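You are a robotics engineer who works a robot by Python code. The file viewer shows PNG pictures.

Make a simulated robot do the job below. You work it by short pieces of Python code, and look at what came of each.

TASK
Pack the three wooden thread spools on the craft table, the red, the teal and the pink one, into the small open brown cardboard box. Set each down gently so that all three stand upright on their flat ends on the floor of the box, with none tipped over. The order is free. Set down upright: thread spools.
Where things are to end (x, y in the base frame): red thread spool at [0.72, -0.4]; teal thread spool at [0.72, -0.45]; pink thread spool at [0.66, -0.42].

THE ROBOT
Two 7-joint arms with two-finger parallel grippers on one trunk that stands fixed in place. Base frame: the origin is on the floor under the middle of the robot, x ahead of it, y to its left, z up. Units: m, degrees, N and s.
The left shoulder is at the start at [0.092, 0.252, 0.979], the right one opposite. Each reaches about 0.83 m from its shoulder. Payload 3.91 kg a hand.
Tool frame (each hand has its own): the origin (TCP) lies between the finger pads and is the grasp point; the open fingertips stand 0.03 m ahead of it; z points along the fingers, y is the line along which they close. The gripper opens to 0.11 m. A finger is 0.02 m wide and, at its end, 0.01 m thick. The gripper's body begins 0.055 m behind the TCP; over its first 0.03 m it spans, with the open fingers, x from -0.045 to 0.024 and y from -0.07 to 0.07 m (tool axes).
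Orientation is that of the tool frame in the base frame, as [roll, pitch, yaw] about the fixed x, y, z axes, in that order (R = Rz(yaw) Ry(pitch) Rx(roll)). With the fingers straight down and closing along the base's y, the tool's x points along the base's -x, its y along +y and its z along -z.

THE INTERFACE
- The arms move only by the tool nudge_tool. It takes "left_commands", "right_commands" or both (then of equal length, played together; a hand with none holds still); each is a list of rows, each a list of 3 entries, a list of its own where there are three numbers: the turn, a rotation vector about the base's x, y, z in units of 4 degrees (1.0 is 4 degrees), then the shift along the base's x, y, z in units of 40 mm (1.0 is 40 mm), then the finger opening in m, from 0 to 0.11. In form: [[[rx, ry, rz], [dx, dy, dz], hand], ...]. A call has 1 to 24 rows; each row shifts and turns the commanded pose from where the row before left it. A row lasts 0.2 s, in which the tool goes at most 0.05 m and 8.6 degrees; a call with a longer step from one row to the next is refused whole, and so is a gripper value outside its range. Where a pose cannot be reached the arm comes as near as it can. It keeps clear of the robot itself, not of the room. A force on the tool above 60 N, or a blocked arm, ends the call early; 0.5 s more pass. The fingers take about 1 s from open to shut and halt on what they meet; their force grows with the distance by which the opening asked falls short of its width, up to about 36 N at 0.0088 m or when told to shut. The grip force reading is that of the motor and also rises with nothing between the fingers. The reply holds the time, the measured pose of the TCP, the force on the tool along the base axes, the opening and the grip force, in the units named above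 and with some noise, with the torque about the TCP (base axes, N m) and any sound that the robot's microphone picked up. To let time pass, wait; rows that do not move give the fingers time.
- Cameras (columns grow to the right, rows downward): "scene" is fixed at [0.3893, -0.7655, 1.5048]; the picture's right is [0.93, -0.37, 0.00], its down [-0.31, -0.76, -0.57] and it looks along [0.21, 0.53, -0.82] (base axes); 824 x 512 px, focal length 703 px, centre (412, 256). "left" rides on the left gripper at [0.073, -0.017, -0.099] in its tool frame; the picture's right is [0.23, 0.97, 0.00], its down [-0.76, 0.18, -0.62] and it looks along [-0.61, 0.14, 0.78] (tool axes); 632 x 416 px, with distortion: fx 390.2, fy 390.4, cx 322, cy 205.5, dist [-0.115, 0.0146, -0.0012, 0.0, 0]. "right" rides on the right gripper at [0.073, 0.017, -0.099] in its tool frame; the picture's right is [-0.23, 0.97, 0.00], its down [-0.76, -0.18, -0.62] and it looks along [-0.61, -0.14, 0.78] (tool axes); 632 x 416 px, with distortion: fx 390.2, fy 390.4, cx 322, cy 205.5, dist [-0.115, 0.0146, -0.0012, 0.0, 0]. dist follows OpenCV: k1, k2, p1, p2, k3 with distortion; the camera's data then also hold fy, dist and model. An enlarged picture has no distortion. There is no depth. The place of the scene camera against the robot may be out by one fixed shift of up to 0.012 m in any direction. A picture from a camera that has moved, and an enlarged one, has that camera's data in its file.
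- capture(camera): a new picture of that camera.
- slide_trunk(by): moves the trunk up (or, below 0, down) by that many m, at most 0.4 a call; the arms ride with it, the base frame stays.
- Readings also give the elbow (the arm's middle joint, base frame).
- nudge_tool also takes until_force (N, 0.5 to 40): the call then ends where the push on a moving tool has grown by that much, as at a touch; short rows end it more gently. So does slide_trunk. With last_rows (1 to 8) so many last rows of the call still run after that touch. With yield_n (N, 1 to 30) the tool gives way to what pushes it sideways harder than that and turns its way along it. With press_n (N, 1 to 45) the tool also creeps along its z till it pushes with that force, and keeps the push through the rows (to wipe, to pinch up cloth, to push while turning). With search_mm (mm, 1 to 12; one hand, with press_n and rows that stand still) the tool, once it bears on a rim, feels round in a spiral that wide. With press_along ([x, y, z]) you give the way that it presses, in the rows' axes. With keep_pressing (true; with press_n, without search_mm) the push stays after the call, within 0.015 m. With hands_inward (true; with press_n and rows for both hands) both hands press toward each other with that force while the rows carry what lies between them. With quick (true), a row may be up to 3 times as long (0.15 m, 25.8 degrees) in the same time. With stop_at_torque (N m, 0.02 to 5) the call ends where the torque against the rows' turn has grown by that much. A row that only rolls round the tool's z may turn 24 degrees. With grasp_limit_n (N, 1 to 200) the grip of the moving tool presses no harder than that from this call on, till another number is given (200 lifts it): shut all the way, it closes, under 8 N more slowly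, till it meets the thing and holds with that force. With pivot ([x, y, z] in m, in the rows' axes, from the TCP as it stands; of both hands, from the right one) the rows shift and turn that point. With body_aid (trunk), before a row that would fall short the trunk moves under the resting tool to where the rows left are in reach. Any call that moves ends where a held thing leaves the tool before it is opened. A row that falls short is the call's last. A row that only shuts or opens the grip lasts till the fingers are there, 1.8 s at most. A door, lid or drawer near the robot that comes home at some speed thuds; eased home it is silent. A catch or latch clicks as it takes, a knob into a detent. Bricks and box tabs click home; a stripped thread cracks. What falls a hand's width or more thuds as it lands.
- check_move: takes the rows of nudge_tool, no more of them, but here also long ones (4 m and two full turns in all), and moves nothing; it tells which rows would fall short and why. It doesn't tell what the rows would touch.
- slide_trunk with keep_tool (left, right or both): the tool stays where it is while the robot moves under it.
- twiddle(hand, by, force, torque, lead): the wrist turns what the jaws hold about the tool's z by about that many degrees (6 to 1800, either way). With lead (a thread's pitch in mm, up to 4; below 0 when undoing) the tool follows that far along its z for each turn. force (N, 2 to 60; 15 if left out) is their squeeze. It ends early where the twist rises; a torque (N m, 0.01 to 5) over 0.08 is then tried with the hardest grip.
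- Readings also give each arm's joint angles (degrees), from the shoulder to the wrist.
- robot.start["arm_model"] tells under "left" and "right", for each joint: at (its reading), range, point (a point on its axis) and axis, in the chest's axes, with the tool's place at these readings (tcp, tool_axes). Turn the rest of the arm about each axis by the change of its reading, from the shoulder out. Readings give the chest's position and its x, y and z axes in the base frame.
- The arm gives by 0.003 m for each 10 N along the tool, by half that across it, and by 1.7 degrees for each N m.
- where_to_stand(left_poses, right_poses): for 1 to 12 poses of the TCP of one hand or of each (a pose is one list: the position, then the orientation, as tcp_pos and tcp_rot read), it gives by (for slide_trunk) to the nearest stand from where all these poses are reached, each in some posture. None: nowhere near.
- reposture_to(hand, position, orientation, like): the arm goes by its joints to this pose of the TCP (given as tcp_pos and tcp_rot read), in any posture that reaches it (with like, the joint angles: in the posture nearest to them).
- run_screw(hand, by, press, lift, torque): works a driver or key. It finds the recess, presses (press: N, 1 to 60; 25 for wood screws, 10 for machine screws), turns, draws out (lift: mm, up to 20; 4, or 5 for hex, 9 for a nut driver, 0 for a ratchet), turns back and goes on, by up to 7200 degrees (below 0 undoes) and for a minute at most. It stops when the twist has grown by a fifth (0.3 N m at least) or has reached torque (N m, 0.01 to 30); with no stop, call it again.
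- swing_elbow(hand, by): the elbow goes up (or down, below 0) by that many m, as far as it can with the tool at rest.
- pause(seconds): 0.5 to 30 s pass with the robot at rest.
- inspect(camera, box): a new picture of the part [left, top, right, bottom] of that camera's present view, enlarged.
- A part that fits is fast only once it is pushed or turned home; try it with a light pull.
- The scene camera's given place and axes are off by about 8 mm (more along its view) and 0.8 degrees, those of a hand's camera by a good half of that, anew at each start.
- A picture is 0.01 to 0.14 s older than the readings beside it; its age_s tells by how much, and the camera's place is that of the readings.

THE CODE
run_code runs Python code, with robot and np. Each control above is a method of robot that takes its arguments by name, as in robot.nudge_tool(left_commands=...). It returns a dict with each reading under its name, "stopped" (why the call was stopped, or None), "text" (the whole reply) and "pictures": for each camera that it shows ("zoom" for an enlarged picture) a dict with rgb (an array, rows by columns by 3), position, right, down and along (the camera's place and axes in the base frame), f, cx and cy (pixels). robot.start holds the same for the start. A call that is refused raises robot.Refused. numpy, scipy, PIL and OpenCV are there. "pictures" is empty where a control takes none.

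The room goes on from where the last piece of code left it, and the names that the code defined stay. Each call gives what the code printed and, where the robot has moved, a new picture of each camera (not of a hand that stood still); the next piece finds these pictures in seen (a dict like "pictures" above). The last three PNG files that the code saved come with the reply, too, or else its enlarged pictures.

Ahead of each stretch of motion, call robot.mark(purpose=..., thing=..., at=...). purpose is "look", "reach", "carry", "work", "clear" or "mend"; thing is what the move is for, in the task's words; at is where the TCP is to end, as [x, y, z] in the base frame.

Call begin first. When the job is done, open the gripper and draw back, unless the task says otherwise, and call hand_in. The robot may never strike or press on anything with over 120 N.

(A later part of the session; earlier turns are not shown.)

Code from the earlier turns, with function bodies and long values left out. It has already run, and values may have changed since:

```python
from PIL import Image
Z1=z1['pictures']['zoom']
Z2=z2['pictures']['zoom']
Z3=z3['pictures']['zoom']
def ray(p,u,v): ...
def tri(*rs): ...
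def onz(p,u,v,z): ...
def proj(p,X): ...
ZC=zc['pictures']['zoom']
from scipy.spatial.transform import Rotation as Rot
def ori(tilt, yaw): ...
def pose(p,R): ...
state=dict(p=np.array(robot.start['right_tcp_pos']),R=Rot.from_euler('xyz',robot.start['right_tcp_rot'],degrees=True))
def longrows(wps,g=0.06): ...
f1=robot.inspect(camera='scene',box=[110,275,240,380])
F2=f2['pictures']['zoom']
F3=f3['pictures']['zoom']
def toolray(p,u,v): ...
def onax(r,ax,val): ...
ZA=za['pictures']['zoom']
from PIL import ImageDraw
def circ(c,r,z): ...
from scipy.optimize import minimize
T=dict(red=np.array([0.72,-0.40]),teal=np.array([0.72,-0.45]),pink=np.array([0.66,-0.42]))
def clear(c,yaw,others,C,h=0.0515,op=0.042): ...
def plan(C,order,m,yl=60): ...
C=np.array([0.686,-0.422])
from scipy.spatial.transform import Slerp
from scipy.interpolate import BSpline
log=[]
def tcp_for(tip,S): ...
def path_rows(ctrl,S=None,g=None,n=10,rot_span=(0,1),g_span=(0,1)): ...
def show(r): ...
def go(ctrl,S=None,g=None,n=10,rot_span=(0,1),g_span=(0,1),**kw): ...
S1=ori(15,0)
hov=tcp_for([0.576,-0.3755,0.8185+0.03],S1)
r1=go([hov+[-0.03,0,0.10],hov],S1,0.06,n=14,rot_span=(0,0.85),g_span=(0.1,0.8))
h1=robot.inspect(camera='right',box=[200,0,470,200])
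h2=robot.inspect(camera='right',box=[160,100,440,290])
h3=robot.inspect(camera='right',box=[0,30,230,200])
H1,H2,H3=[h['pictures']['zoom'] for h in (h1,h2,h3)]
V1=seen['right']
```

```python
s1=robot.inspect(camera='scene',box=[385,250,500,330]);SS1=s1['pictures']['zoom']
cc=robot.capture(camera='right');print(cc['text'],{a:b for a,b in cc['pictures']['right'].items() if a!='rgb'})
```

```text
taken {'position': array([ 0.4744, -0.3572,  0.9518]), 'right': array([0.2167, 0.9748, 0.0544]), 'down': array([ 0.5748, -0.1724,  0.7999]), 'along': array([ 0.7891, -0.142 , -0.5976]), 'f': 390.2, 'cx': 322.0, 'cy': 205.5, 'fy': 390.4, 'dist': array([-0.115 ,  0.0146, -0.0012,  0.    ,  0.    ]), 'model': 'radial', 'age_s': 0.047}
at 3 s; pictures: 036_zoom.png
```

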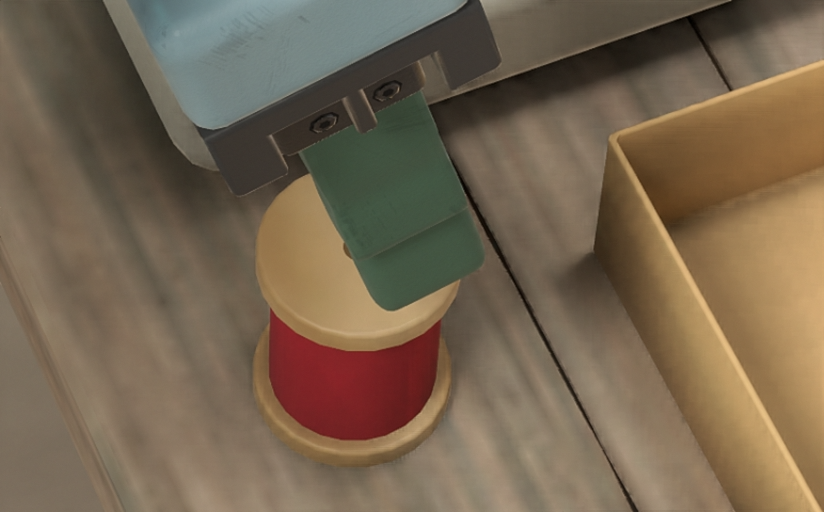

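```python
from scipy.optimize import least_squares
F1=f1['pictures']['zoom']
def toolpose(r): return np.array(r['right_tcp_pos']),Rot.from_euler('xyz',r['right_tcp_rot'],degrees=True).as_matrix()
def adj(p,e):
    M=np.c_[p['right'],p['down'],p['along']];q=dict(p)
    q['position']=p['position']+M@e[:3];M2=M@Rot.from_rotvec(e[3:]).as_matrix()
    q['right'],q['down'],q['along']=M2.T;return q
obs=[('s',Z1,'red',235.5,136),('s',Z1,'teal',302.5,268),('s',Z1,'pink',377.5,415),
('s',Z1,'a',326.5,96),('s',Z1,'b',422.5,270.5),('s',Z1,'c',619,196),('s',Z1,'d',512,31),('s',Z1,'a0',321.5,136),('s',Z1,'b0',415,304),('s',Z1,'c0',601,236),('s',Z1,'paper',436,392),('s',ZC,'btn',263,354),
('r',Z2,'red',473,153),('r',Z2,'teal',287,186),('r',Z2,'pink',109,218),('r',Z2,'a',501,229),('r',Z2,'b',264,269),('r',Z2,'a0',486,183),('r',Z2,'b0',260,214),('r',Z2,'paper',168,212),
('l',Z3,'red',117.5,133),('l',Z3,'a',175,224),('l',Z3,'a0',211,192),('l',Z3,'b0',6,153),('l',Z3,'btn',296,187),
('r',H1,'red',539/2,394/2),('r',H3,'teal',850.5/2,517/2),('r',H3,'pink',215.5/2,664.5/2),('r',H3,'paper',708/2,610/2),
('r',H2,'a',865/2,254/2),('r',H2,'b',101/2,408/2),('r',H2,'c',402/2,751/2),('r',H2,'d',961/2,657/2),('r',H2,'a0',838/2,61/2),('r',H2,'b0',147/2,211/2),('r',V1,'btn',501,73.5)]
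def tp(r,x): p,M=toolpose(r);return p+M@np.array(x)
known=[('r',F3,tp(robot.start,[0.01,-0.055,0.03]),428,42),('r',F3,tp(robot.start,[-0.01,-0.055,0.03]),470,122),
('r',F2,tp(robot.start,[0.01,0.055,0.03]),219,63),('r',F2,tp(robot.start,[-0.01,0.055,0.03]),217,162),
('r',H2,tp(r1,[0.01,-0.03,0.03]),383/2,194/2),('r',H2,tp(r1,[-0.01,-0.03,0.03]),458/2,372/2),('r',H2,tp(r1,[0.01,0.03,0.03]),1106/2,35/2),
('s',SS1,tp(r1,[0,-0.039,0.029]),437,290),('s',F1,tp(robot.start,[0,-0.064,0.029]),484,446)]
def pts(x):
    zt,zr,z0=x[18:21];bc=x[21:23];hx,hy,th=x[23:26]
    P=dict(red=np.r_[x[26:28],zt],teal=np.r_[x[28:30],zt],pink=np.r_[x[30:32],zt],paper=np.r_[x[32:34],z0+0.0003],btn=x[34:37])
    Rz=np.array([[np.cos(th),-np.sin(th)],[np.sin(th),np.cos(th)]])
    for n,(sx,sy) in dict(a=(-1,1),b=(-1,-1),c=(1,-1),d=(1,1)).items():
        q=bc+Rz@np.array([sx*hx,sy*hy]);P[n]=np.r_[q,zr];P[n+'0']=np.r_[q,z0]
    return P
def res(x,useknown=True):
    E=dict(s=x[0:6],r=x[6:12],l=x[12:18]);P=pts(x);out=[]
    def rr(c,p,X,u,v,sig):
        q=adj(p,E[c]);dist=np.linalg.norm(X-q['position'])
        return (proj(q,X)[0]-[u,v])/np.hypot(1.0,sig*q['f']/dist)
    for c,p,n,u,v in obs: out+=list(rr(c,p,P[n],u,v,0.0003))
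    if useknown:
        for c,p,X,u,v in known: out+=list(rr(c,p,X,u,v,0.0007 if c=='r' else 0.0012))
    out+=list(x[0:3]/0.007)+list(x[3:6]/0.01)+list(x[6:9]/0.004)+list(x[9:12]/0.007)+list(x[12:15]/0.004)+list(x[15:18]/0.007)
    return np.array(out)
x0=np.r_[np.zeros(18),0.8185,0.81,0.771,0.6835,-0.4187,0.0535,0.0535,0,0.575,-0.375,0.575,-0.454,0.575,-0.533,0.63,-0.52,0.586,-0.293,0.82]
for uk in (False,True):
    sol=least_squares(res,x0,args=(uk,),x_scale=0.001);X=sol.x
    sd=np.sqrt(np.diag(np.linalg.inv(sol.jac.T@sol.jac)))
    print('cost',sol.cost,'max',np.abs(sol.fun).max());print('cams',X[:18]);print('ztop,zrim,z0',X[18:21],sd[18:21],'box',X[21:26],sd[21:23],'spools',X[26:32],sd[26:28])
print(np.round(sol.fun,1))
```

```text
cost 44.48405511855933 max 6.234161891770767
cams [ 0.0025  0.0045 -0.0065 -0.0012  0.005  -0.0037  0.0006  0.0021  0.0031
  0.0062 -0.0077 -0.0025  0.0034 -0.0012 -0.0025 -0.0009  0.0023 -0.0015]
ztop,zrim,z0 [0.8087 0.7996 0.7612] [0.0034 0.0034 0.0035] box [ 0.6923 -0.4224  0.0545  0.0548  0.0063] [0.003 0.003] spools [ 0.5812 -0.3781  0.5819 -0.4584  0.5827 -0.539 ] [0.0028 0.0029]
cost 54.199801381803994 max 6.302976628573756
cams [-0.0017  0.0014 -0.0074 -0.0082  0.0108 -0.0022 -0.0017 -0.0001  0.0052
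  0.0053 -0.0069 -0.0006  0.0024 -0.0022 -0.0023 -0.0002  0.0033 -0.0004]
ztop,zrim,z0 [0.8058 0.7964 0.758 ] [0.0008 0.0009 0.001 ] box [ 0.6928 -0.4245  0.0548  0.0549  0.0042] [0.001  0.0005] spools [ 0.5812 -0.38    0.5817 -0.4602  0.5824 -0.5407] [0.0007 0.0004]
[ 0.2  0.3  0.2  0.1  0.4  0.1  0.5 -0.   1.1  0.6 -0.3  0.9  0.1  0.4
 -0.2 -1.  -1.1  1.8  0.6 -2.1 -0.6 -0.8  0.   0.8  0.7  0.9  0.3  1.1
  0.2  1.3 -0.3  0.8  1.4  0.1 -2.6 -6.3  0.8  0.2  0.5  1.7 -0.2 -0.7
 -0.4  0.4  0.8  0.2 -0.1  0.3  0.  -0.1 -0.  -0.1 -0.2 -0.7 -0.1 -1.1
 -0.9 -0.1  0.3  0.7  0.6 -0.7 -1.3 -1.1  0.6  0.9  0.6  1.4 -0.1  1.1
  0.6  0.4 -0.7 -1.5  0.4 -0.1 -1.  -0.5 -1.1  1.1  0.7 -0.4  1.   0.9
 -0.4  0.5 -1.3 -1.7 -0.5 -0.3 -0.2  0.2 -1.1 -0.8  1.1 -0.2 -0.4 -0.
  1.3  0.8 -1.  -0.1  0.6 -0.5 -0.6 -0.   0.5 -0.1]
at 3 s; pictures: none, as the robot has not moved
```

```python
obs=[o for o in obs if not (o[1] is Z2 and o[2] in('a0','b0'))]
def fit(uk=True):
    global X,sol
    sol=least_squares(res,x0,args=(uk,),x_scale=0.001);X=sol.x
    sd=np.sqrt(np.diag(np.linalg.inv(sol.jac.T@sol.jac)))
    print('cost',sol.cost,'max',np.abs(sol.fun).max());print('cams',X[:12]);print('ztop,zrim,z0',X[18:21],sd[18:21],'box',X[21:26],sd[21:23],'spools',X[26:32],sd[26:28])
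fit(False);fit(True)
# floor level from the inner far edge, wall thickness
A=adj(ZA,X[:6]);o,d=ray(A,740,8);print('inner floor corner d',onax((o,d),1,X[22]+X[24]-0.002),onax((o,d),0,X[21]+X[23]-0.002))
print('inner floor far edge',onax(ray(adj(H2,X[6:12]),800/2,512/2),0,X[21]+X[23]-0.002))
Hh=adj(H1,X[6:12]);print('dia',np.linalg.norm(onz(Hh,367/2,385/2,X[18]-0.001)-onz(Hh,709/2,370/2,X[18]-0.001)))
```

```text
cost 13.09652841914009 max 2.279252530836525
cams [ 0.0023  0.0028 -0.0049 -0.0029  0.0048 -0.003   0.0006  0.0015  0.0032
  0.0054 -0.0057  0.0013]
ztop,zrim,z0 [0.8084 0.7996 0.7603] [0.0034 0.0034 0.0036] box [ 0.6919 -0.4217  0.0545  0.0547  0.0066] [0.003 0.003] spools [ 0.5812 -0.3774  0.5817 -0.4575  0.5823 -0.5379] [0.0028 0.0029]
cost 21.67075881974386 max 2.216493493717304
cams [-0.0018  0.001  -0.0065 -0.0086  0.0107 -0.0025 -0.0021 -0.0002  0.0052
  0.0044 -0.0051  0.0024]
ztop,zrim,z0 [0.8059 0.7968 0.7575] [0.0008 0.0009 0.001 ] box [ 0.6925 -0.4243  0.0547  0.0547  0.0051] [0.001  0.0005] spools [ 0.5813 -0.3798  0.5817 -0.4598  0.5823 -0.5402] [0.0007 0.0004]
inner floor corner d [ 0.7464 -0.3715  0.7585] [ 0.7452 -0.3728  0.761 ]
inner floor far edge [ 0.7452 -0.3964  0.7595]
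dia 0.03759971461984061
at 3 s; pictures: none, as the robot has not moved
```

```python
state['p']=0.5*(state['p']+np.array(r1['right_tcp_pos']))
gp=tcp_for([0.5813+0.001,-0.3798,0.806-0.0065],S1)
robot.mark(purpose='reach',thing='red thread spool',at=[float(x) for x in gp])
r2=go([gp+[0,0,0.025],gp],S1,0.052,n=6)
k1=robot.inspect(camera='right',box=[200,20,470,220]);k2=robot.inspect(camera='scene',box=[385,250,500,330])
K1,K2=k1['pictures']['zoom'],k2['pictures']['zoom']
print('predicted',proj(adj(K1,X[6:12]),pts(X)['red']))
```

```text
stopped: None | t 5.2 | pos [0.5751, -0.3788, 0.8387] rot [-178.8, 15.4, -179.6] | F [0.0, -2.0, 17.0] M [-0.52, -0.01, -0.03] | gap 0.0513 grip 1.2 | q [-1.7, 135.2, 21.7, 101.1, 112.2, -48.8, 32.2] elbow [0.2648, -0.4784, 1.1504] chest [0.0757, 0.0006, 0.9917]
commanded [ 0.5745 -0.3798  0.8285]
predicted [[295.7917 254.4132]]
at 5 s; pictures: scene, right, 040_zoom.png, 041_zoom.png
```

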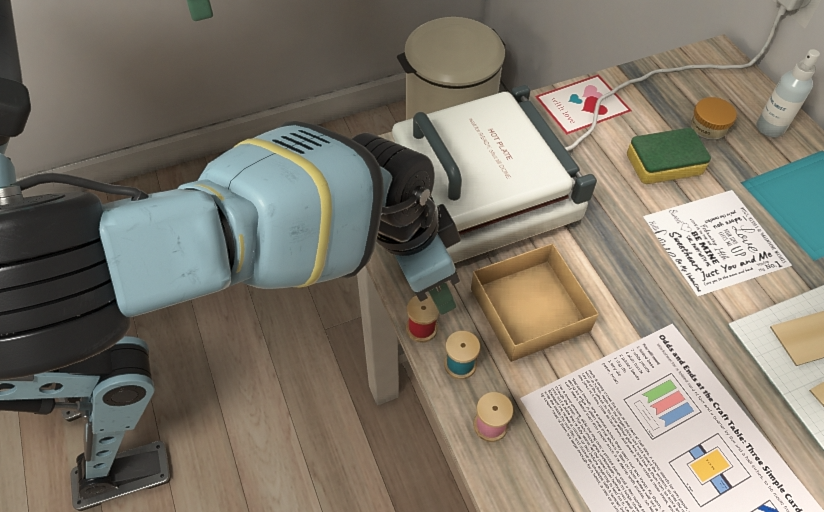

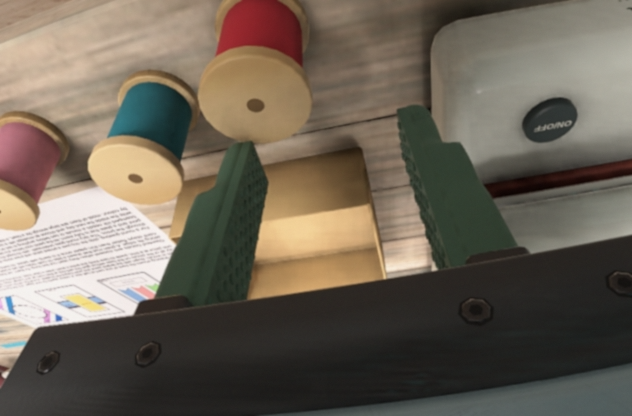

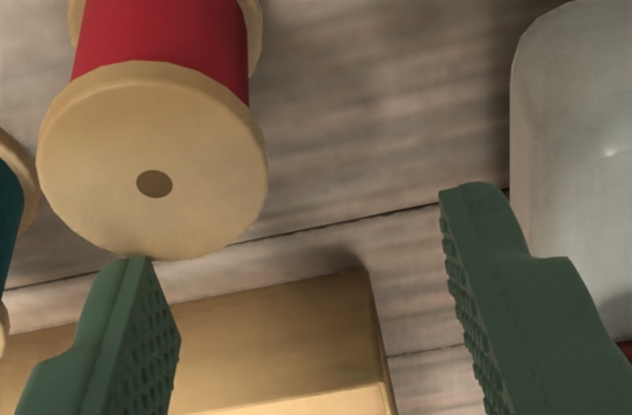

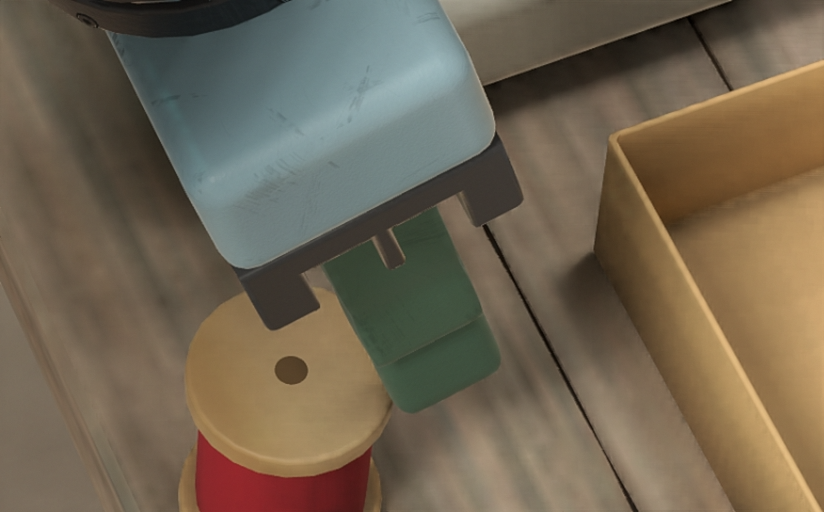

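```python
print(r2['text'])
def cs(p): return adj(p,X[:6])
def cr(p): return adj(p,X[6:12])
print(tri(ray(cr(K1),154.5,184),ray(cs(K2),291,370)))
print(onz(cr(K1),154.5,184,0.806),onz(cs(K2),291,370,0.806))
print('teal',onz(cr(seen['right']),135,178.5,0.806))
print('table edge',onz(cs(seen['scene']),400,345,0.758),onz(cs(seen['scene']),470,500,0.758))
```

```text
time_s: 5.2
left_tcp_pos: [0.4235, -0.0846, 1.0958]
left_tcp_rot: [180.0, 0.0, 180.0]
left_wrist_force: [-0.3, -0.8, 0.1]
left_moment: [-0.03, 0.01, 0.0]
left_finger_gap: 0.1097
left_finger_force: 0.1
left_joint angles: [155.0, -6.7, -68.4, 68.6, -68.2, 115.2, -94.3]
left_elbow: [0.3763, 0.1865, 1.1424]
right_tcp_pos: [0.5751, -0.3788, 0.8387]
right_tcp_rot: [-178.8, 15.4, -179.6]
right_wrist_force: [0.0, -2.0, 17.0]
right_moment: [-0.52, -0.01, -0.03]
right_finger_gap: 0.0513
right_finger_force: 1.2
right_joint angles: [-1.7, 135.2, 21.7, 101.1, 112.2, -48.8, 32.2]
right_elbow: [0.2648, -0.4784, 1.1504]
right joints allow a turn about the tool's z of: [150.0, -210.0]
trunk travel left (down, up): [-0.238, 0.277]
chest position: [0.0757, 0.0006, 0.9917]
chest axes: [[0.8006, -0.0004, -0.5992], [0.0, 1.0, -0.0006], [0.5992, 0.0005, 0.8006]]
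(array([ 0.5595, -0.3991,  0.806 ]), [0.0001, 0.0001])
[ 0.5596 -0.3991  0.806 ] [ 0.5593 -0.3992  0.806 ]
teal [ 0.5814 -0.46    0.806 ]
table edge [ 0.5253 -0.4106  0.758 ] [ 0.5265 -0.606   0.758 ]
at 5 s; pictures: none, as the robot has not moved
```

```python
hov=tcp_for([0.5600,-0.3991,0.806+0.016],S1)
robot.mark(purpose='mend',thing='red thread spool',at=[float(x) for x in hov])
r3=go([state['p']+[0,0,0.032],hov+[0,0,0.010],hov],S1,0.052,n=7)
def hole(p,guess,rad=14):
    """centre of the dark bore near a guessed pixel"""
    g=p['rgb'].astype(float).mean(2);u,v=guess
    for _ in range(4):
        yy,xx=np.mgrid[:g.shape[0],:g.shape[1]];m=(xx-u)**2+(yy-v)**2<rad**2
        th=0.5*(np.percentile(g[m],3)+np.percentile(g[m],80));w=m&(g<th)
        u,v=xx[w].mean()+0.5,yy[w].mean()+0.5
    return u,v
def locate(xy,z=0.806,rad=18):
    p=cr(robot.capture(camera='right')['pictures']['right']);g=proj(p,np.r_[xy,z])[0];uv=hole(p,g,rad)
    print('pred',g,'found',np.round(uv,1));return onz(p,*uv,z)
print(locate([0.5595,-0.3991]))
```

```text
stopped: None | t 6.8 | pos [0.5521, -0.3985, 0.8528] rot [180.0, 15.1, -179.8] | F [0.0, -0.1, 0.1] M [0.01, 0.01, 0.0] | gap 0.0509 grip 0.0 | q [4.5, 129.8, 19.3, 104.5, 111.6, -52.0, 30.1] elbow [0.2352, -0.5007, 1.1496] chest [0.0758, -0.0001, 0.9909]
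commanded [ 0.5522 -0.3991  0.851 ]
pred [329.0217 120.2478] found [324.5 116.4]
[ 0.5571 -0.4004  0.806 ]
at 7 s; pictures: scene, right
```

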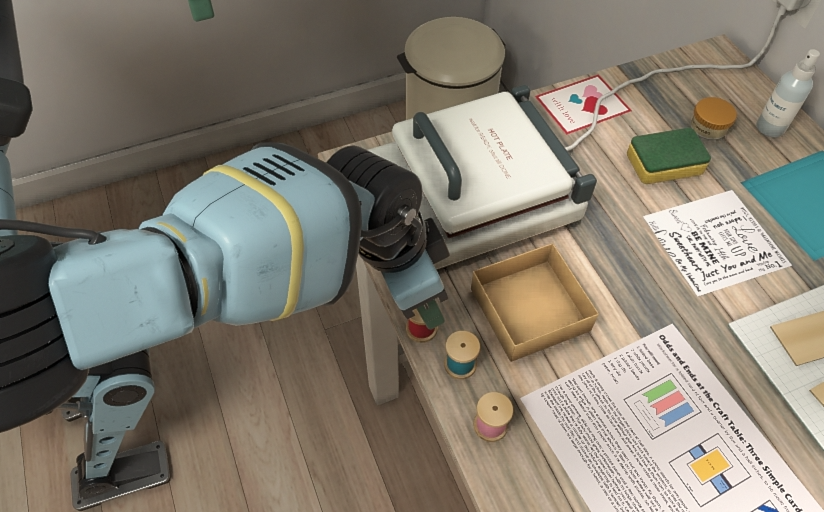

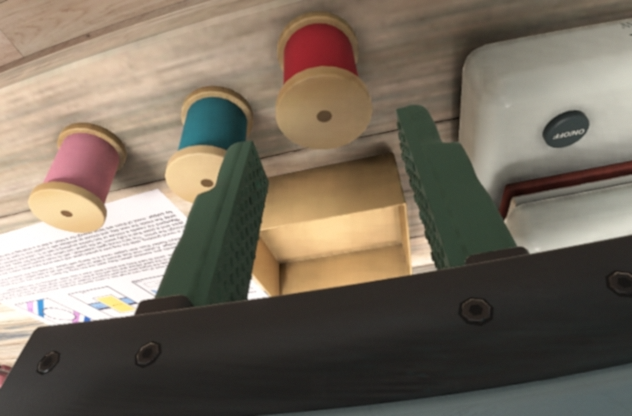

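```python
print('pink',locate(X[30:32],rad=12),X[30:32])
gp=tcp_for([0.5573+0.001,-0.4005,0.806-0.0065],S1)
robot.mark(purpose='reach',thing='red thread spool',at=[float(x) for x in gp])
r4=go([gp],S1,0.052,n=5,until_force=4)
print(locate([0.5573,-0.4005]),'tip',tp(r4,[0,0,0.03]))
```

```text
pred [ 70.1199 214.896 ] found [ 66.7 213.9]
pink [ 0.581  -0.5413  0.806 ] [ 0.5823 -0.5402]
stopped: None | t 8.3 | pos [0.5507, -0.3989, 0.8306] rot [180.0, 15.1, -179.8] | F [0.7, -0.4, 1.2] M [-0.04, 0.02, -0.02] | gap 0.0509 grip 0.1 | q [2.6, 130.5, 17.5, 105.3, 110.2, -48.2, 31.2] elbow [0.2407, -0.5011, 1.1451] chest [0.0758, -0.0, 0.9913]
commanded [ 0.5505 -0.4005  0.8285]
pred [327.2191 162.4061] found [330.  159.2]
[ 0.5559 -0.3992  0.806 ] tip [ 0.5585 -0.3989  0.8016]
at 8 s; pictures: scene, right
```

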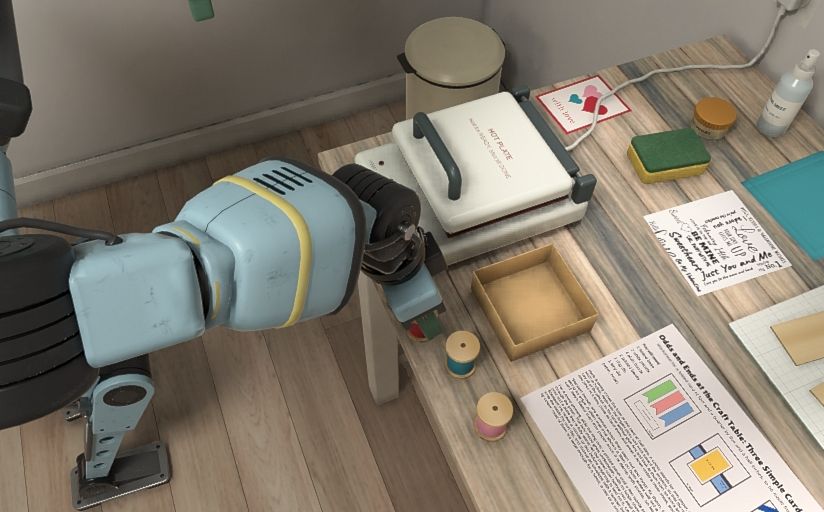

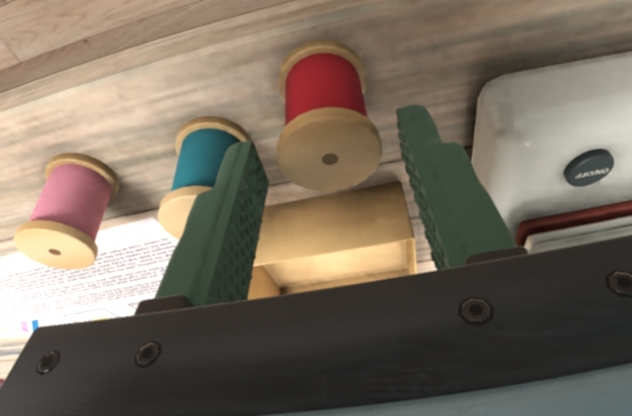

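```python
m1=robot.inspect(camera='right',box=[215,30,455,210]);M1=m1['pictures']['zoom']
m2=robot.inspect(camera='scene',box=[385,285,500,385]);M2=m2['pictures']['zoom']
print('pink',locate(X[30:32],rad=12),X[30:32])
def overlay(p,polys,name,sc=2):
    im=Image.fromarray(p['rgb']);im=im.resize((im.width*sc,im.height*sc),Image.BICUBIC);d=ImageDraw.Draw(im)
    for P in polys: d.line([tuple(x*sc) for x in proj(p,np.array(P))],fill=(0,255,0))
    im.save(name)
def pads(r):
    g=r['right_finger_gap']/2
    return [[tp(r,q) for q in ([0.01,s*g,0.0],[0.01,s*g,0.03],[-0.01,s*g,0.03],[-0.01,s*g,0.0])] for s in (1,-1)]
def spool(c,zt=0.806): return [circ(c,0.0188,zt),circ(c,0.0188,zt-0.004),circ(c,0.0188,zt-0.0484),circ(c,0.003,zt)]
def boxp():
    P=pts(X);return [[P[k] for k in 'abcda'],[P[k+'0'] for k in 'abcda']]
overlay(cr(M1),pads(r4)+spool([0.5559,-0.3992])+boxp()+spool(X[28:30]),'a.png')
overlay(cs(M2),pads(r4)+spool([0.5559,-0.3992])+boxp()+spool(X[28:30]),'b.png',1)
```

```text
pred [ 57.6592 254.9403] found [ 54.9 252.1]
pink [ 0.5797 -0.5395  0.806 ] [ 0.5823 -0.5402]
at 8 s; pictures: a.png, b.png
```

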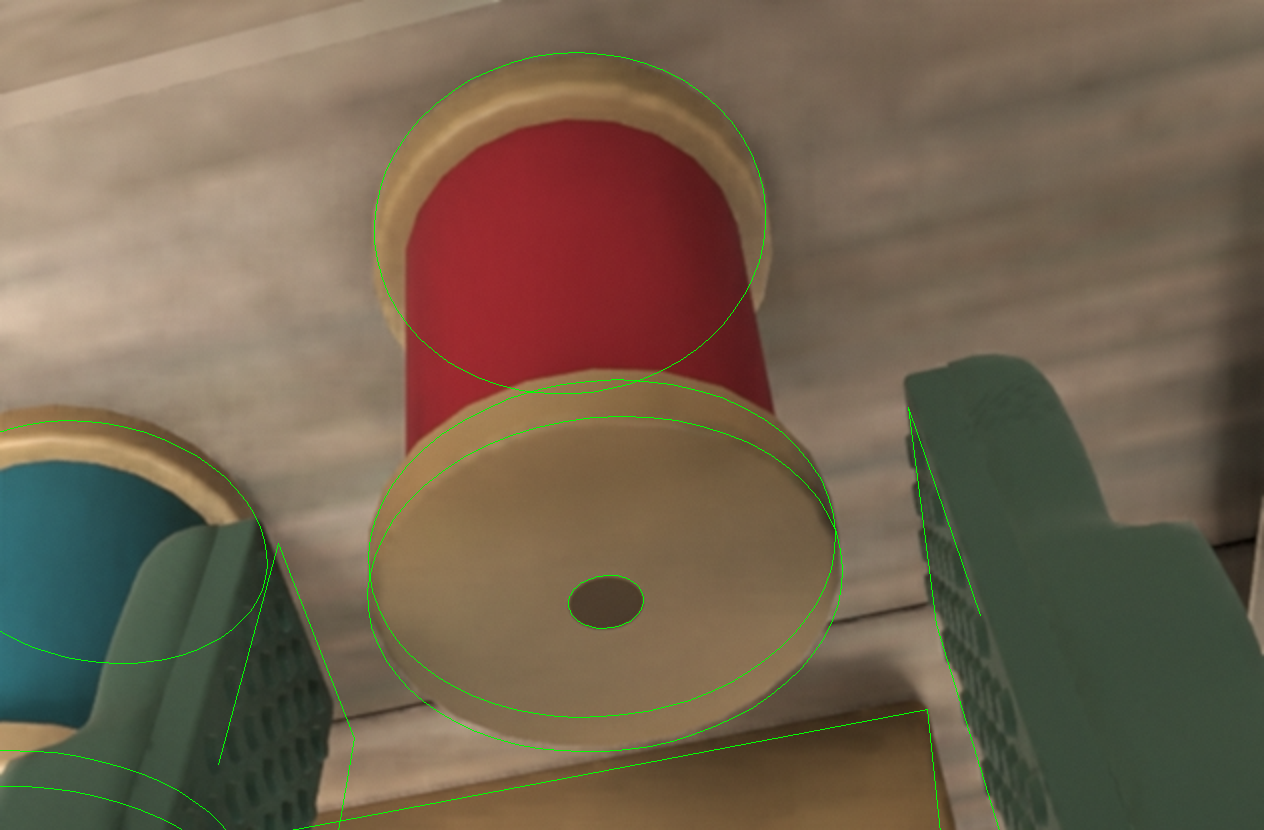

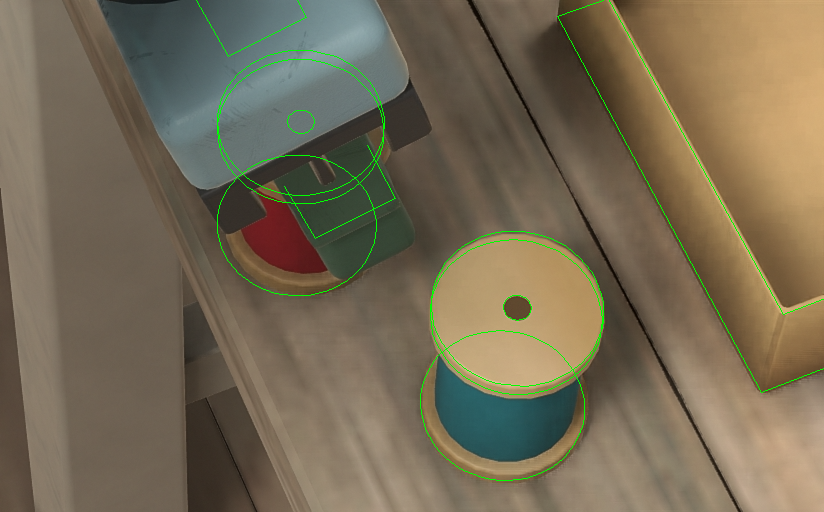

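```python
robot.mark(purpose='reach',thing='red thread spool',at=[float(x) for x in state['p']+[0,0,-0.003]])
r5=robot.nudge_tool(right_commands=[[[0,0,0],[0,0,-0.003/0.04],0.046],[[0,0,0],[0,0,0],0.0]],grasp_limit_n=14)
state['p']=state['p']+[0,0,-0.003];state['g']=0.0
show(r5);print(locate([0.5573,-0.3995]),'tip',tp(r5,[0,0,0.03]))
```

```text
stopped: None | t 9.5 | pos [0.5497, -0.3995, 0.8263] rot [180.0, 15.2, -179.8] | F [0.0, 0.0, 0.6] M [0.0, 0.01, -0.01] | gap 0.0369 grip 12.8 | q [2.3, 130.4, 17.5, 105.4, 109.9, -47.9, 31.4] elbow [0.2419, -0.4991, 1.1472] chest [0.0758, -0.0001, 0.9913]
pred [326.8732 166.3899] found [330.  165.6]
[ 0.5572 -0.3983  0.806 ] tip [ 0.5576 -0.3995  0.7973]
at 10 s; pictures: scene, right
```

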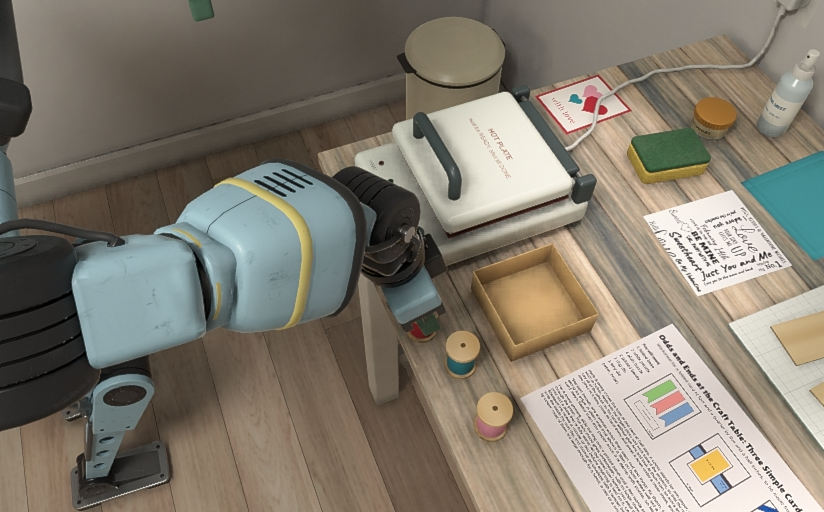

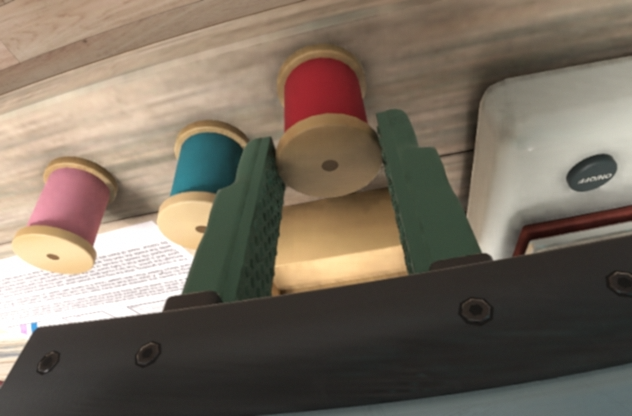

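```python
off=np.array(r5['right_tcp_pos'])-np.array([0.5574,-0.3995,0.7575])   # TCP relative to the spool's bottom centre
place=np.array([0.719,-0.4062,0.7595])+off
over=place+[0,0,0.048]
robot.mark(purpose='carry',thing='red thread spool',at=[float(x) for x in place])
ctrl=[state['p']+[0,0,0.07],over+[0,0,0.022],over]
print(path_rows(ctrl,n=13)[1]-off)
r6=go(ctrl,n=13)
def look(r,name='a.png',box=[150,0,520,300],held=True,extra=[]):
    p=robot.inspect(camera='right',box=box)['pictures']['zoom'];q=robot.inspect(camera='scene',box=[440,215,640,375])['pictures']['zoom']
    b=np.array(r['right_tcp_pos'])-off;pl=boxp()+(spool(b[:2],b[2]+0.0484) if held else [])+extra
    overlay(cr(p),pl,'a.png');overlay(cs(q),pl,'b.png',1);print('spool bottom',b);return p,q
N1,N2=look(r6)
```

```text
[[ 0.5582 -0.4005  0.7567]
 [ 0.5583 -0.4005  0.7597]
 [ 0.5589 -0.4005  0.7687]
 [ 0.5617 -0.4006  0.7829]
 [ 0.5699 -0.4009  0.8   ]
 [ 0.5862 -0.4015  0.8154]
 [ 0.609  -0.4023  0.8246]
 [ 0.6342 -0.4032  0.828 ]
 [ 0.6589 -0.4041  0.828 ]
 [ 0.6813 -0.4049  0.8266]
 [ 0.7001 -0.4055  0.8233]
 [ 0.7132 -0.406   0.8176]
 [ 0.7186 -0.4062  0.8105]
 [ 0.719  -0.4062  0.8075]]
stopped: None | t 12.4 | pos [0.7115, -0.4059, 0.878] rot [180.0, 15.2, -179.8] | F [0.0, -0.3, -0.2] M [-0.02, 0.01, -0.01] | gap 0.0369 grip 13.3 | q [-27.6, 143.9, 49.3, 54.6, 118.7, -68.1, 9.5] elbow [0.3547, -0.4319, 1.0863] chest [0.0761, 0.0005, 0.9911]
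commanded [ 0.7113 -0.4062  0.8763]
spool bottom [ 0.7192 -0.4059  0.8092]
at 12 s; pictures: scene, right, a.png, b.png
```

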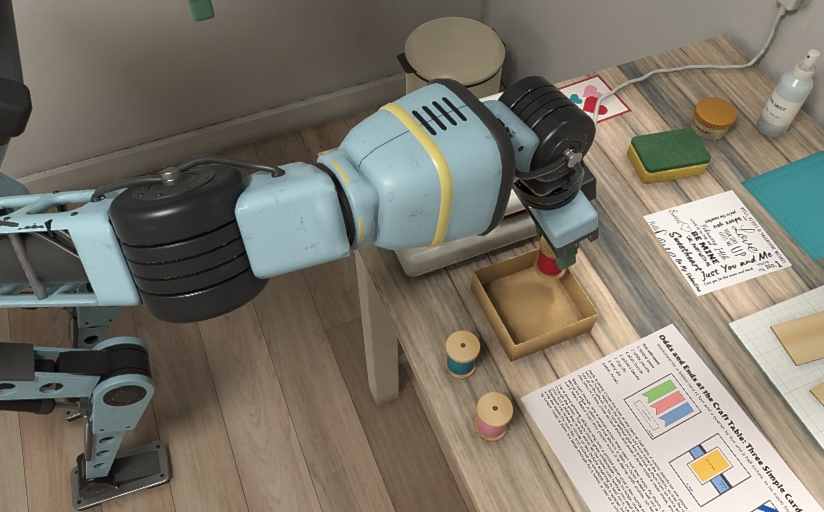

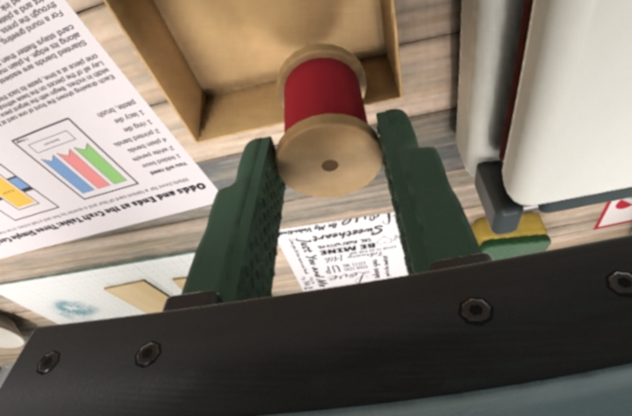

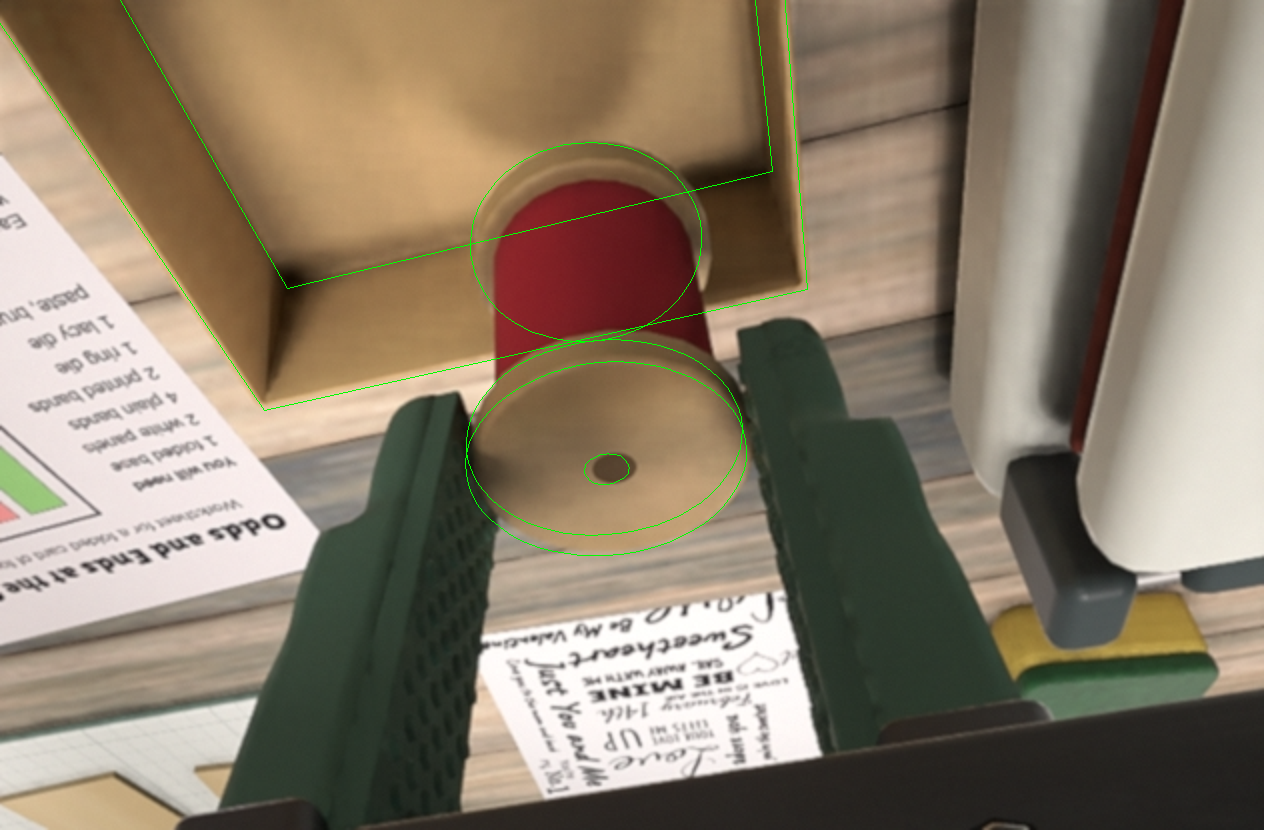

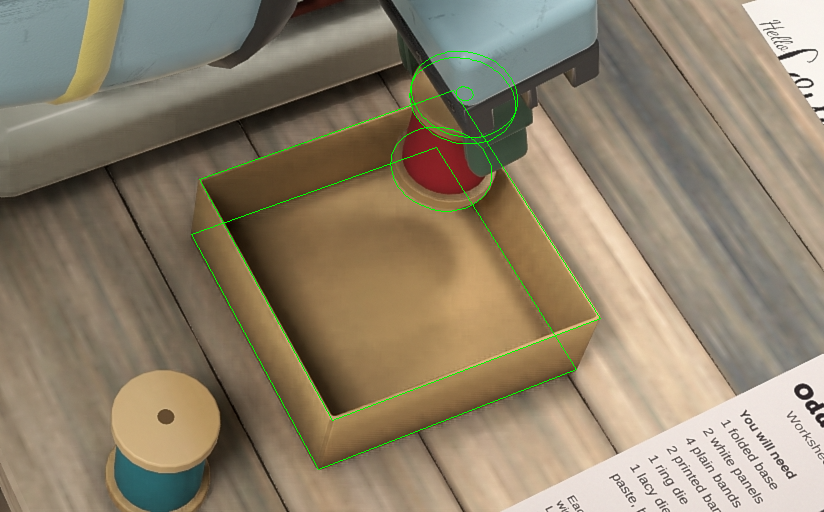

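```python
robot.mark(purpose='carry',thing='red thread spool',at=[float(x) for x in place])
r7=go([place+[0,-0.0005,-0.0035]],n=14,until_force=2.5)
N1,N2=look(r7)
```

```text
time_s: 15.7
left_tcp_pos: [0.4232, -0.0851, 1.0938]
left_tcp_rot: [180.0, 0.0, 180.0]
left_wrist_force: [-1.0, 0.5, 0.4]
left_moment: [-0.02, 0.01, -0.01]
left_finger_gap: 0.1097
left_finger_force: 0.0
left_joint angles: [155.0, -6.7, -68.4, 68.7, -68.2, 115.1, -94.3]
left_elbow: [0.3763, 0.1865, 1.1424]
right_tcp_pos: [0.7111, -0.4068, 0.8316]
right_tcp_rot: [180.0, 15.2, -179.8]
right_wrist_force: [1.0, -0.3, -0.1]
right_moment: [0.03, 0.01, 0.02]
right_finger_gap: 0.0369
right_finger_force: 13.2
right_joint angles: [-31.3, 142.9, 48.5, 57.0, 117.4, -62.9, 10.9]
right_elbow: [0.357, -0.4364, 1.0663]
right joints allow a turn about the tool's z of: [160.0, -180.0]
trunk travel left (down, up): [-0.238, 0.276]
chest position: [0.076, 0.0005, 0.9911]
chest axes: [[0.8003, 0.0, -0.5997], [0.0, 1.0, 0.0], [0.5997, 0.0, 0.8003]]
stopped in row 13 (right hand): the force on the tool changed by as much as was asked; the commanded pose now lies on the row's line, as far along as the tool got
stopped: stopped in row 13 (right hand): the force on the tool changed by as much as was asked; the commanded pose now lies on the row's line, as far along as the tool got | t 15.7 | pos [0.7111, -0.4068, 0.8316] rot [180.0, 15.2, -179.8] | F [1.0, -0.3, -0.1] M [0.03, 0.01, 0.02] | gap 0.0369 grip 13.2 | q [-31.3, 142.9, 48.5, 57.0, 117.4, -62.9, 10.9] elbow [0.357, -0.4364, 1.0663] chest [0.076, 0.0005, 0.9911]
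commanded [ 0.7113 -0.4067  0.8248]
spool bottom [ 0.7188 -0.4068  0.7628]
at 16 s; pictures: scene, right, a.png, b.png
```

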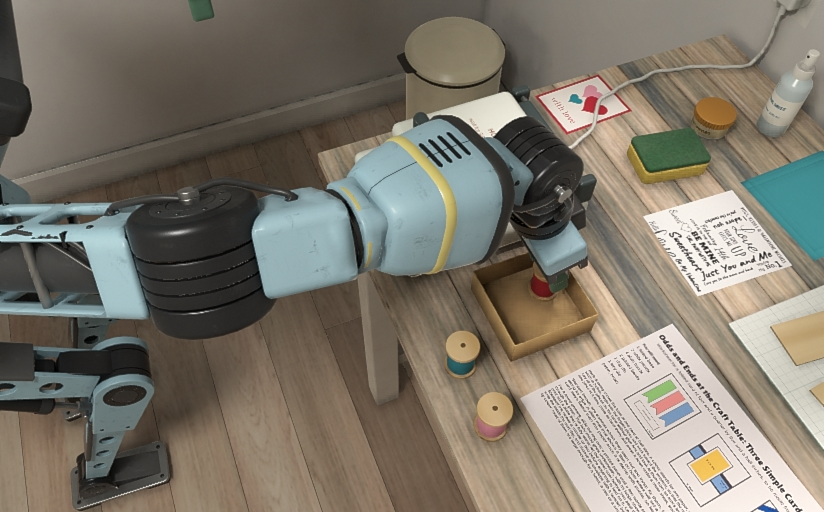

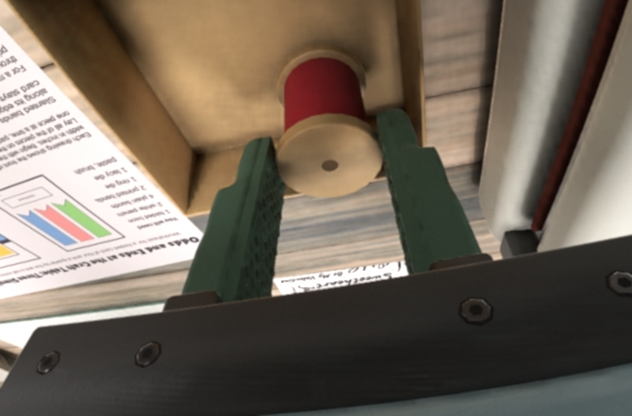

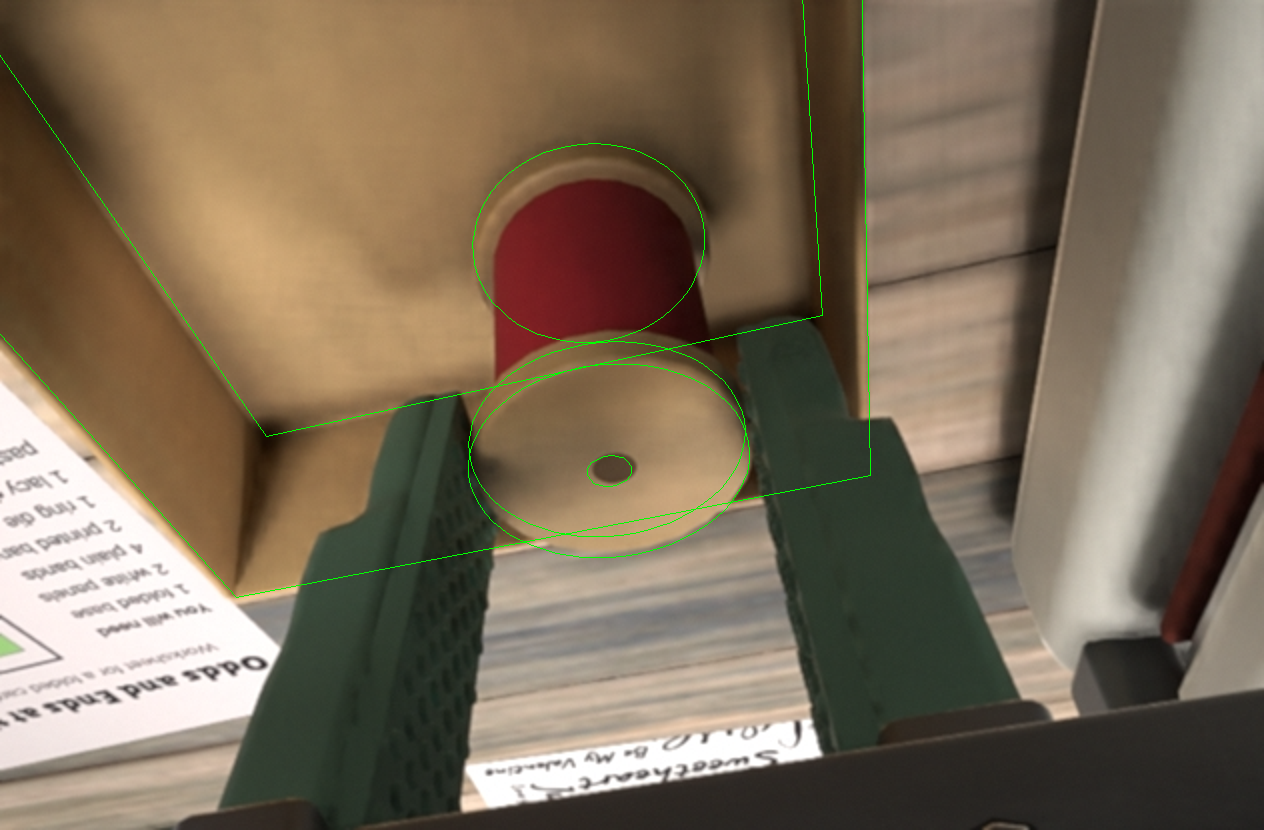

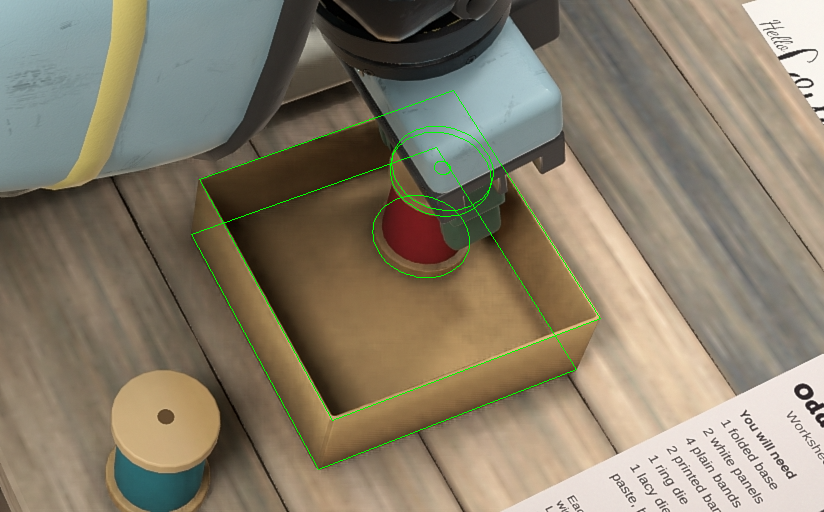

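```python
robot.mark(purpose='carry',thing='red thread spool',at=[float(x) for x in state['p']+[0,0,-0.002]])
r8=go([state['p']+[0,0,-0.002]],n=2)
print(np.array(r8['right_tcp_pos'])-off)
S2=ori(15,-45)
tealg=tcp_for([0.5817,-0.4598,0.80],S2);tealp=tcp_for([0.718,-0.452,0.803],S2)
for yaw in (-45,-55):
  for tilt in (15,18):
    S=ori(tilt,yaw);a=tcp_for([0.5817,-0.4598,0.80],S);b=tcp_for([0.718,-0.452,0.803],S)
    print(yaw,tilt,robot.check_move(right_commands=longrows([(state['p']+[0,0,0.04],S1),(a+[0,0,0.04],S),(a,S),(a+[0,0,0.07],S),(b+[0,0,0.07],S),(b,S)]))['text'])
```

```text
stopped: None | t 16.1 | pos [0.7111, -0.4068, 0.8314] rot [179.9, 15.2, -179.8] | F [-0.6, 0.0, 4.1] M [0.03, 0.03, 0.0] | gap 0.0369 grip 13.2 | q [-31.3, 142.8, 48.5, 57.1, 117.4, -62.7, 11.0] elbow [0.357, -0.4364, 1.0663] chest [0.0758, 0.0006, 0.9911]
commanded [ 0.7111 -0.4068  0.8296]
[ 0.7188 -0.4068  0.7626]
-45 15 every row is in reach
-45 18 every row is in reach
-55 15 every row is in reach
-55 18 every row is in reach
at 16 s; pictures: scene
```

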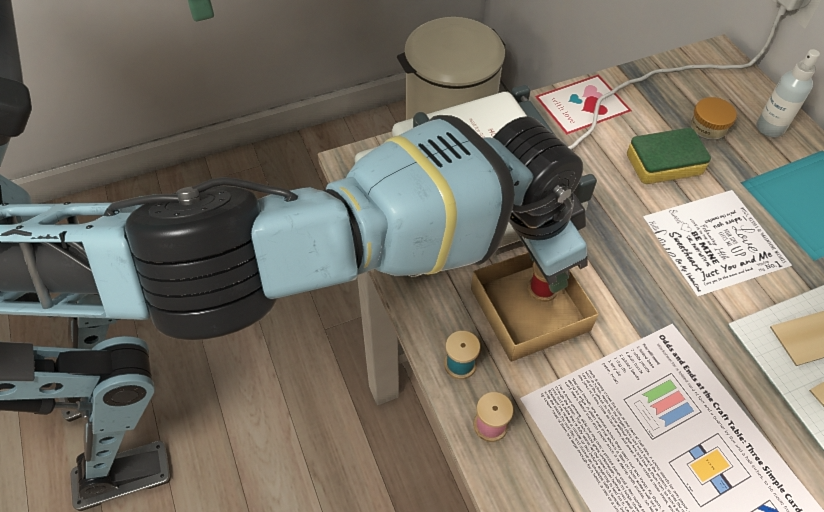

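```python
S2=ori(15,-58)
a=tcp_for([0.5817,-0.4598,0.80],S2);b=tcp_for([0.718,-0.452,0.803],S2)
c=robot.check_move(right_commands=longrows([(state['p']+[0,0,0.04],S1),(a+[0,0,0.04],S2),(a,S2),(a+[0,0,0.07],S2),(b+[0,0,0.07],S2),(b,S2)]))['text'];print(c)
assert 'every row' in c
def release(g=0.045,up=0.024):
    robot.mark(purpose='clear',thing=state['thing'],at=[float(x) for x in state['p']+[0,0,up]])
    rows=[[[0,0,0],[0,0,0],g],[[0,0,0],[0,0,0.1*up/0.04],g],[[0,0,0],[0,0,0.35*up/0.04],g],[[0,0,0],[0,0,0.55*up/0.04],g]]
    r=robot.nudge_tool(right_commands=rows);state['p']=state['p']+[0,0,up];state['g']=g;show(r);return r
state['thing']='red thread spool'
r9=release()
assert not r9['stopped'] and r9['right_finger_gap']>0.041
hov=tcp_for([0.5817,-0.4598,0.806+0.018],S2)
robot.mark(purpose='reach',thing='teal thread spool',at=[float(x) for x in hov])
r10=go([state['p']+[-0.02,0,0.02],hov+[0,0,0.028],hov],S2,0.056,n=12,rot_span=(0,1),g_span=(0.1,0.5))
print(locate(X[28:30]))
```

```text
every row is in reach
stopped: None | t 18.1 | pos [0.7098, -0.4051, 0.8538] rot [179.9, 15.1, -179.8] | F [0.1, -0.1, -0.4] M [0.01, 0.02, 0.03] | gap 0.0438 grip 0.0 | q [-29.2, 142.9, 48.8, 56.9, 117.7, -65.1, 10.8] elbow [0.3535, -0.4335, 1.0753] chest [0.0762, 0.0005, 0.9911]
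stopped: None | t 21.0 | pos [0.5774, -0.4518, 0.8523] rot [179.9, 15.1, 122.2] | F [0.2, -0.3, -0.3] M [0.02, -0.02, -0.02] | gap 0.0562 grip 0.1 | q [-5.9, 131.5, 28.0, 91.9, 104.4, -66.9, 84.9] elbow [0.2677, -0.4908, 1.1335] chest [0.0761, 0.0005, 0.9911]
commanded [ 0.5776 -0.4532  0.853 ]
pred [329.355  123.0776] found [318.9 114.8]
[ 0.5763 -0.4571  0.806 ]
at 21 s; pictures: scene, right
```

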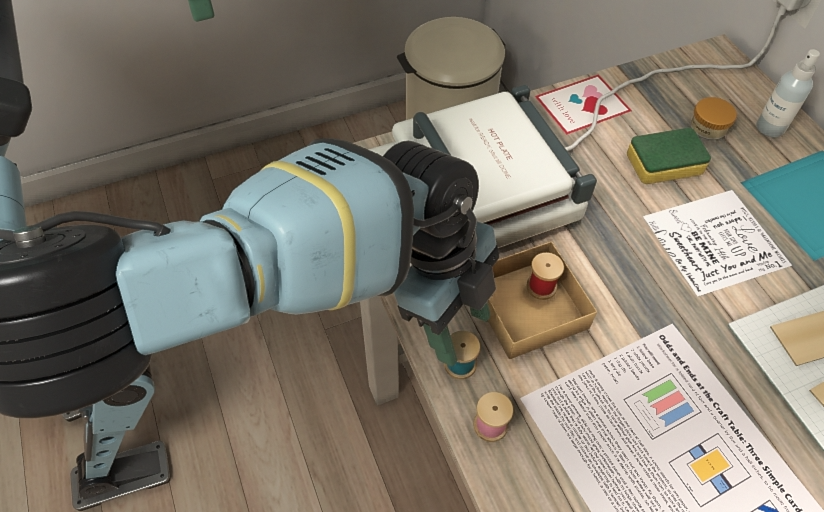

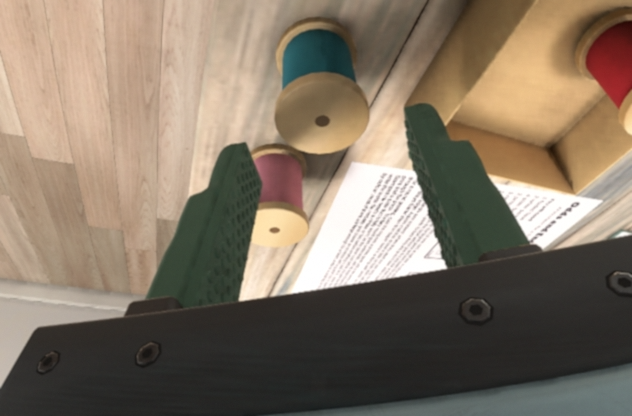

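```python
V10=seen['right']
P1=robot.inspect(camera='right',box=[220,0,632,270])['pictures']['zoom'];P2=robot.inspect(camera='scene',box=[400,230,620,450])['pictures']['zoom']
pl=boxp()+spool(X[28:30])+spool(X[30:32])+spool([0.7188,-0.4068],0.811)+pads(r10)
overlay(cr(P1),pl,'a.png');overlay(cs(P2),pl,'b.png',2)
Image.fromarray(P2['rgb']).save('c.png')
print(locate(X[30:32],rad=12))
```

```text
pred [279.843  232.1329] found [274.8 230.4]
[ 0.5792 -0.5392  0.806 ]
at 21 s; pictures: a.png, b.png, c.png
```

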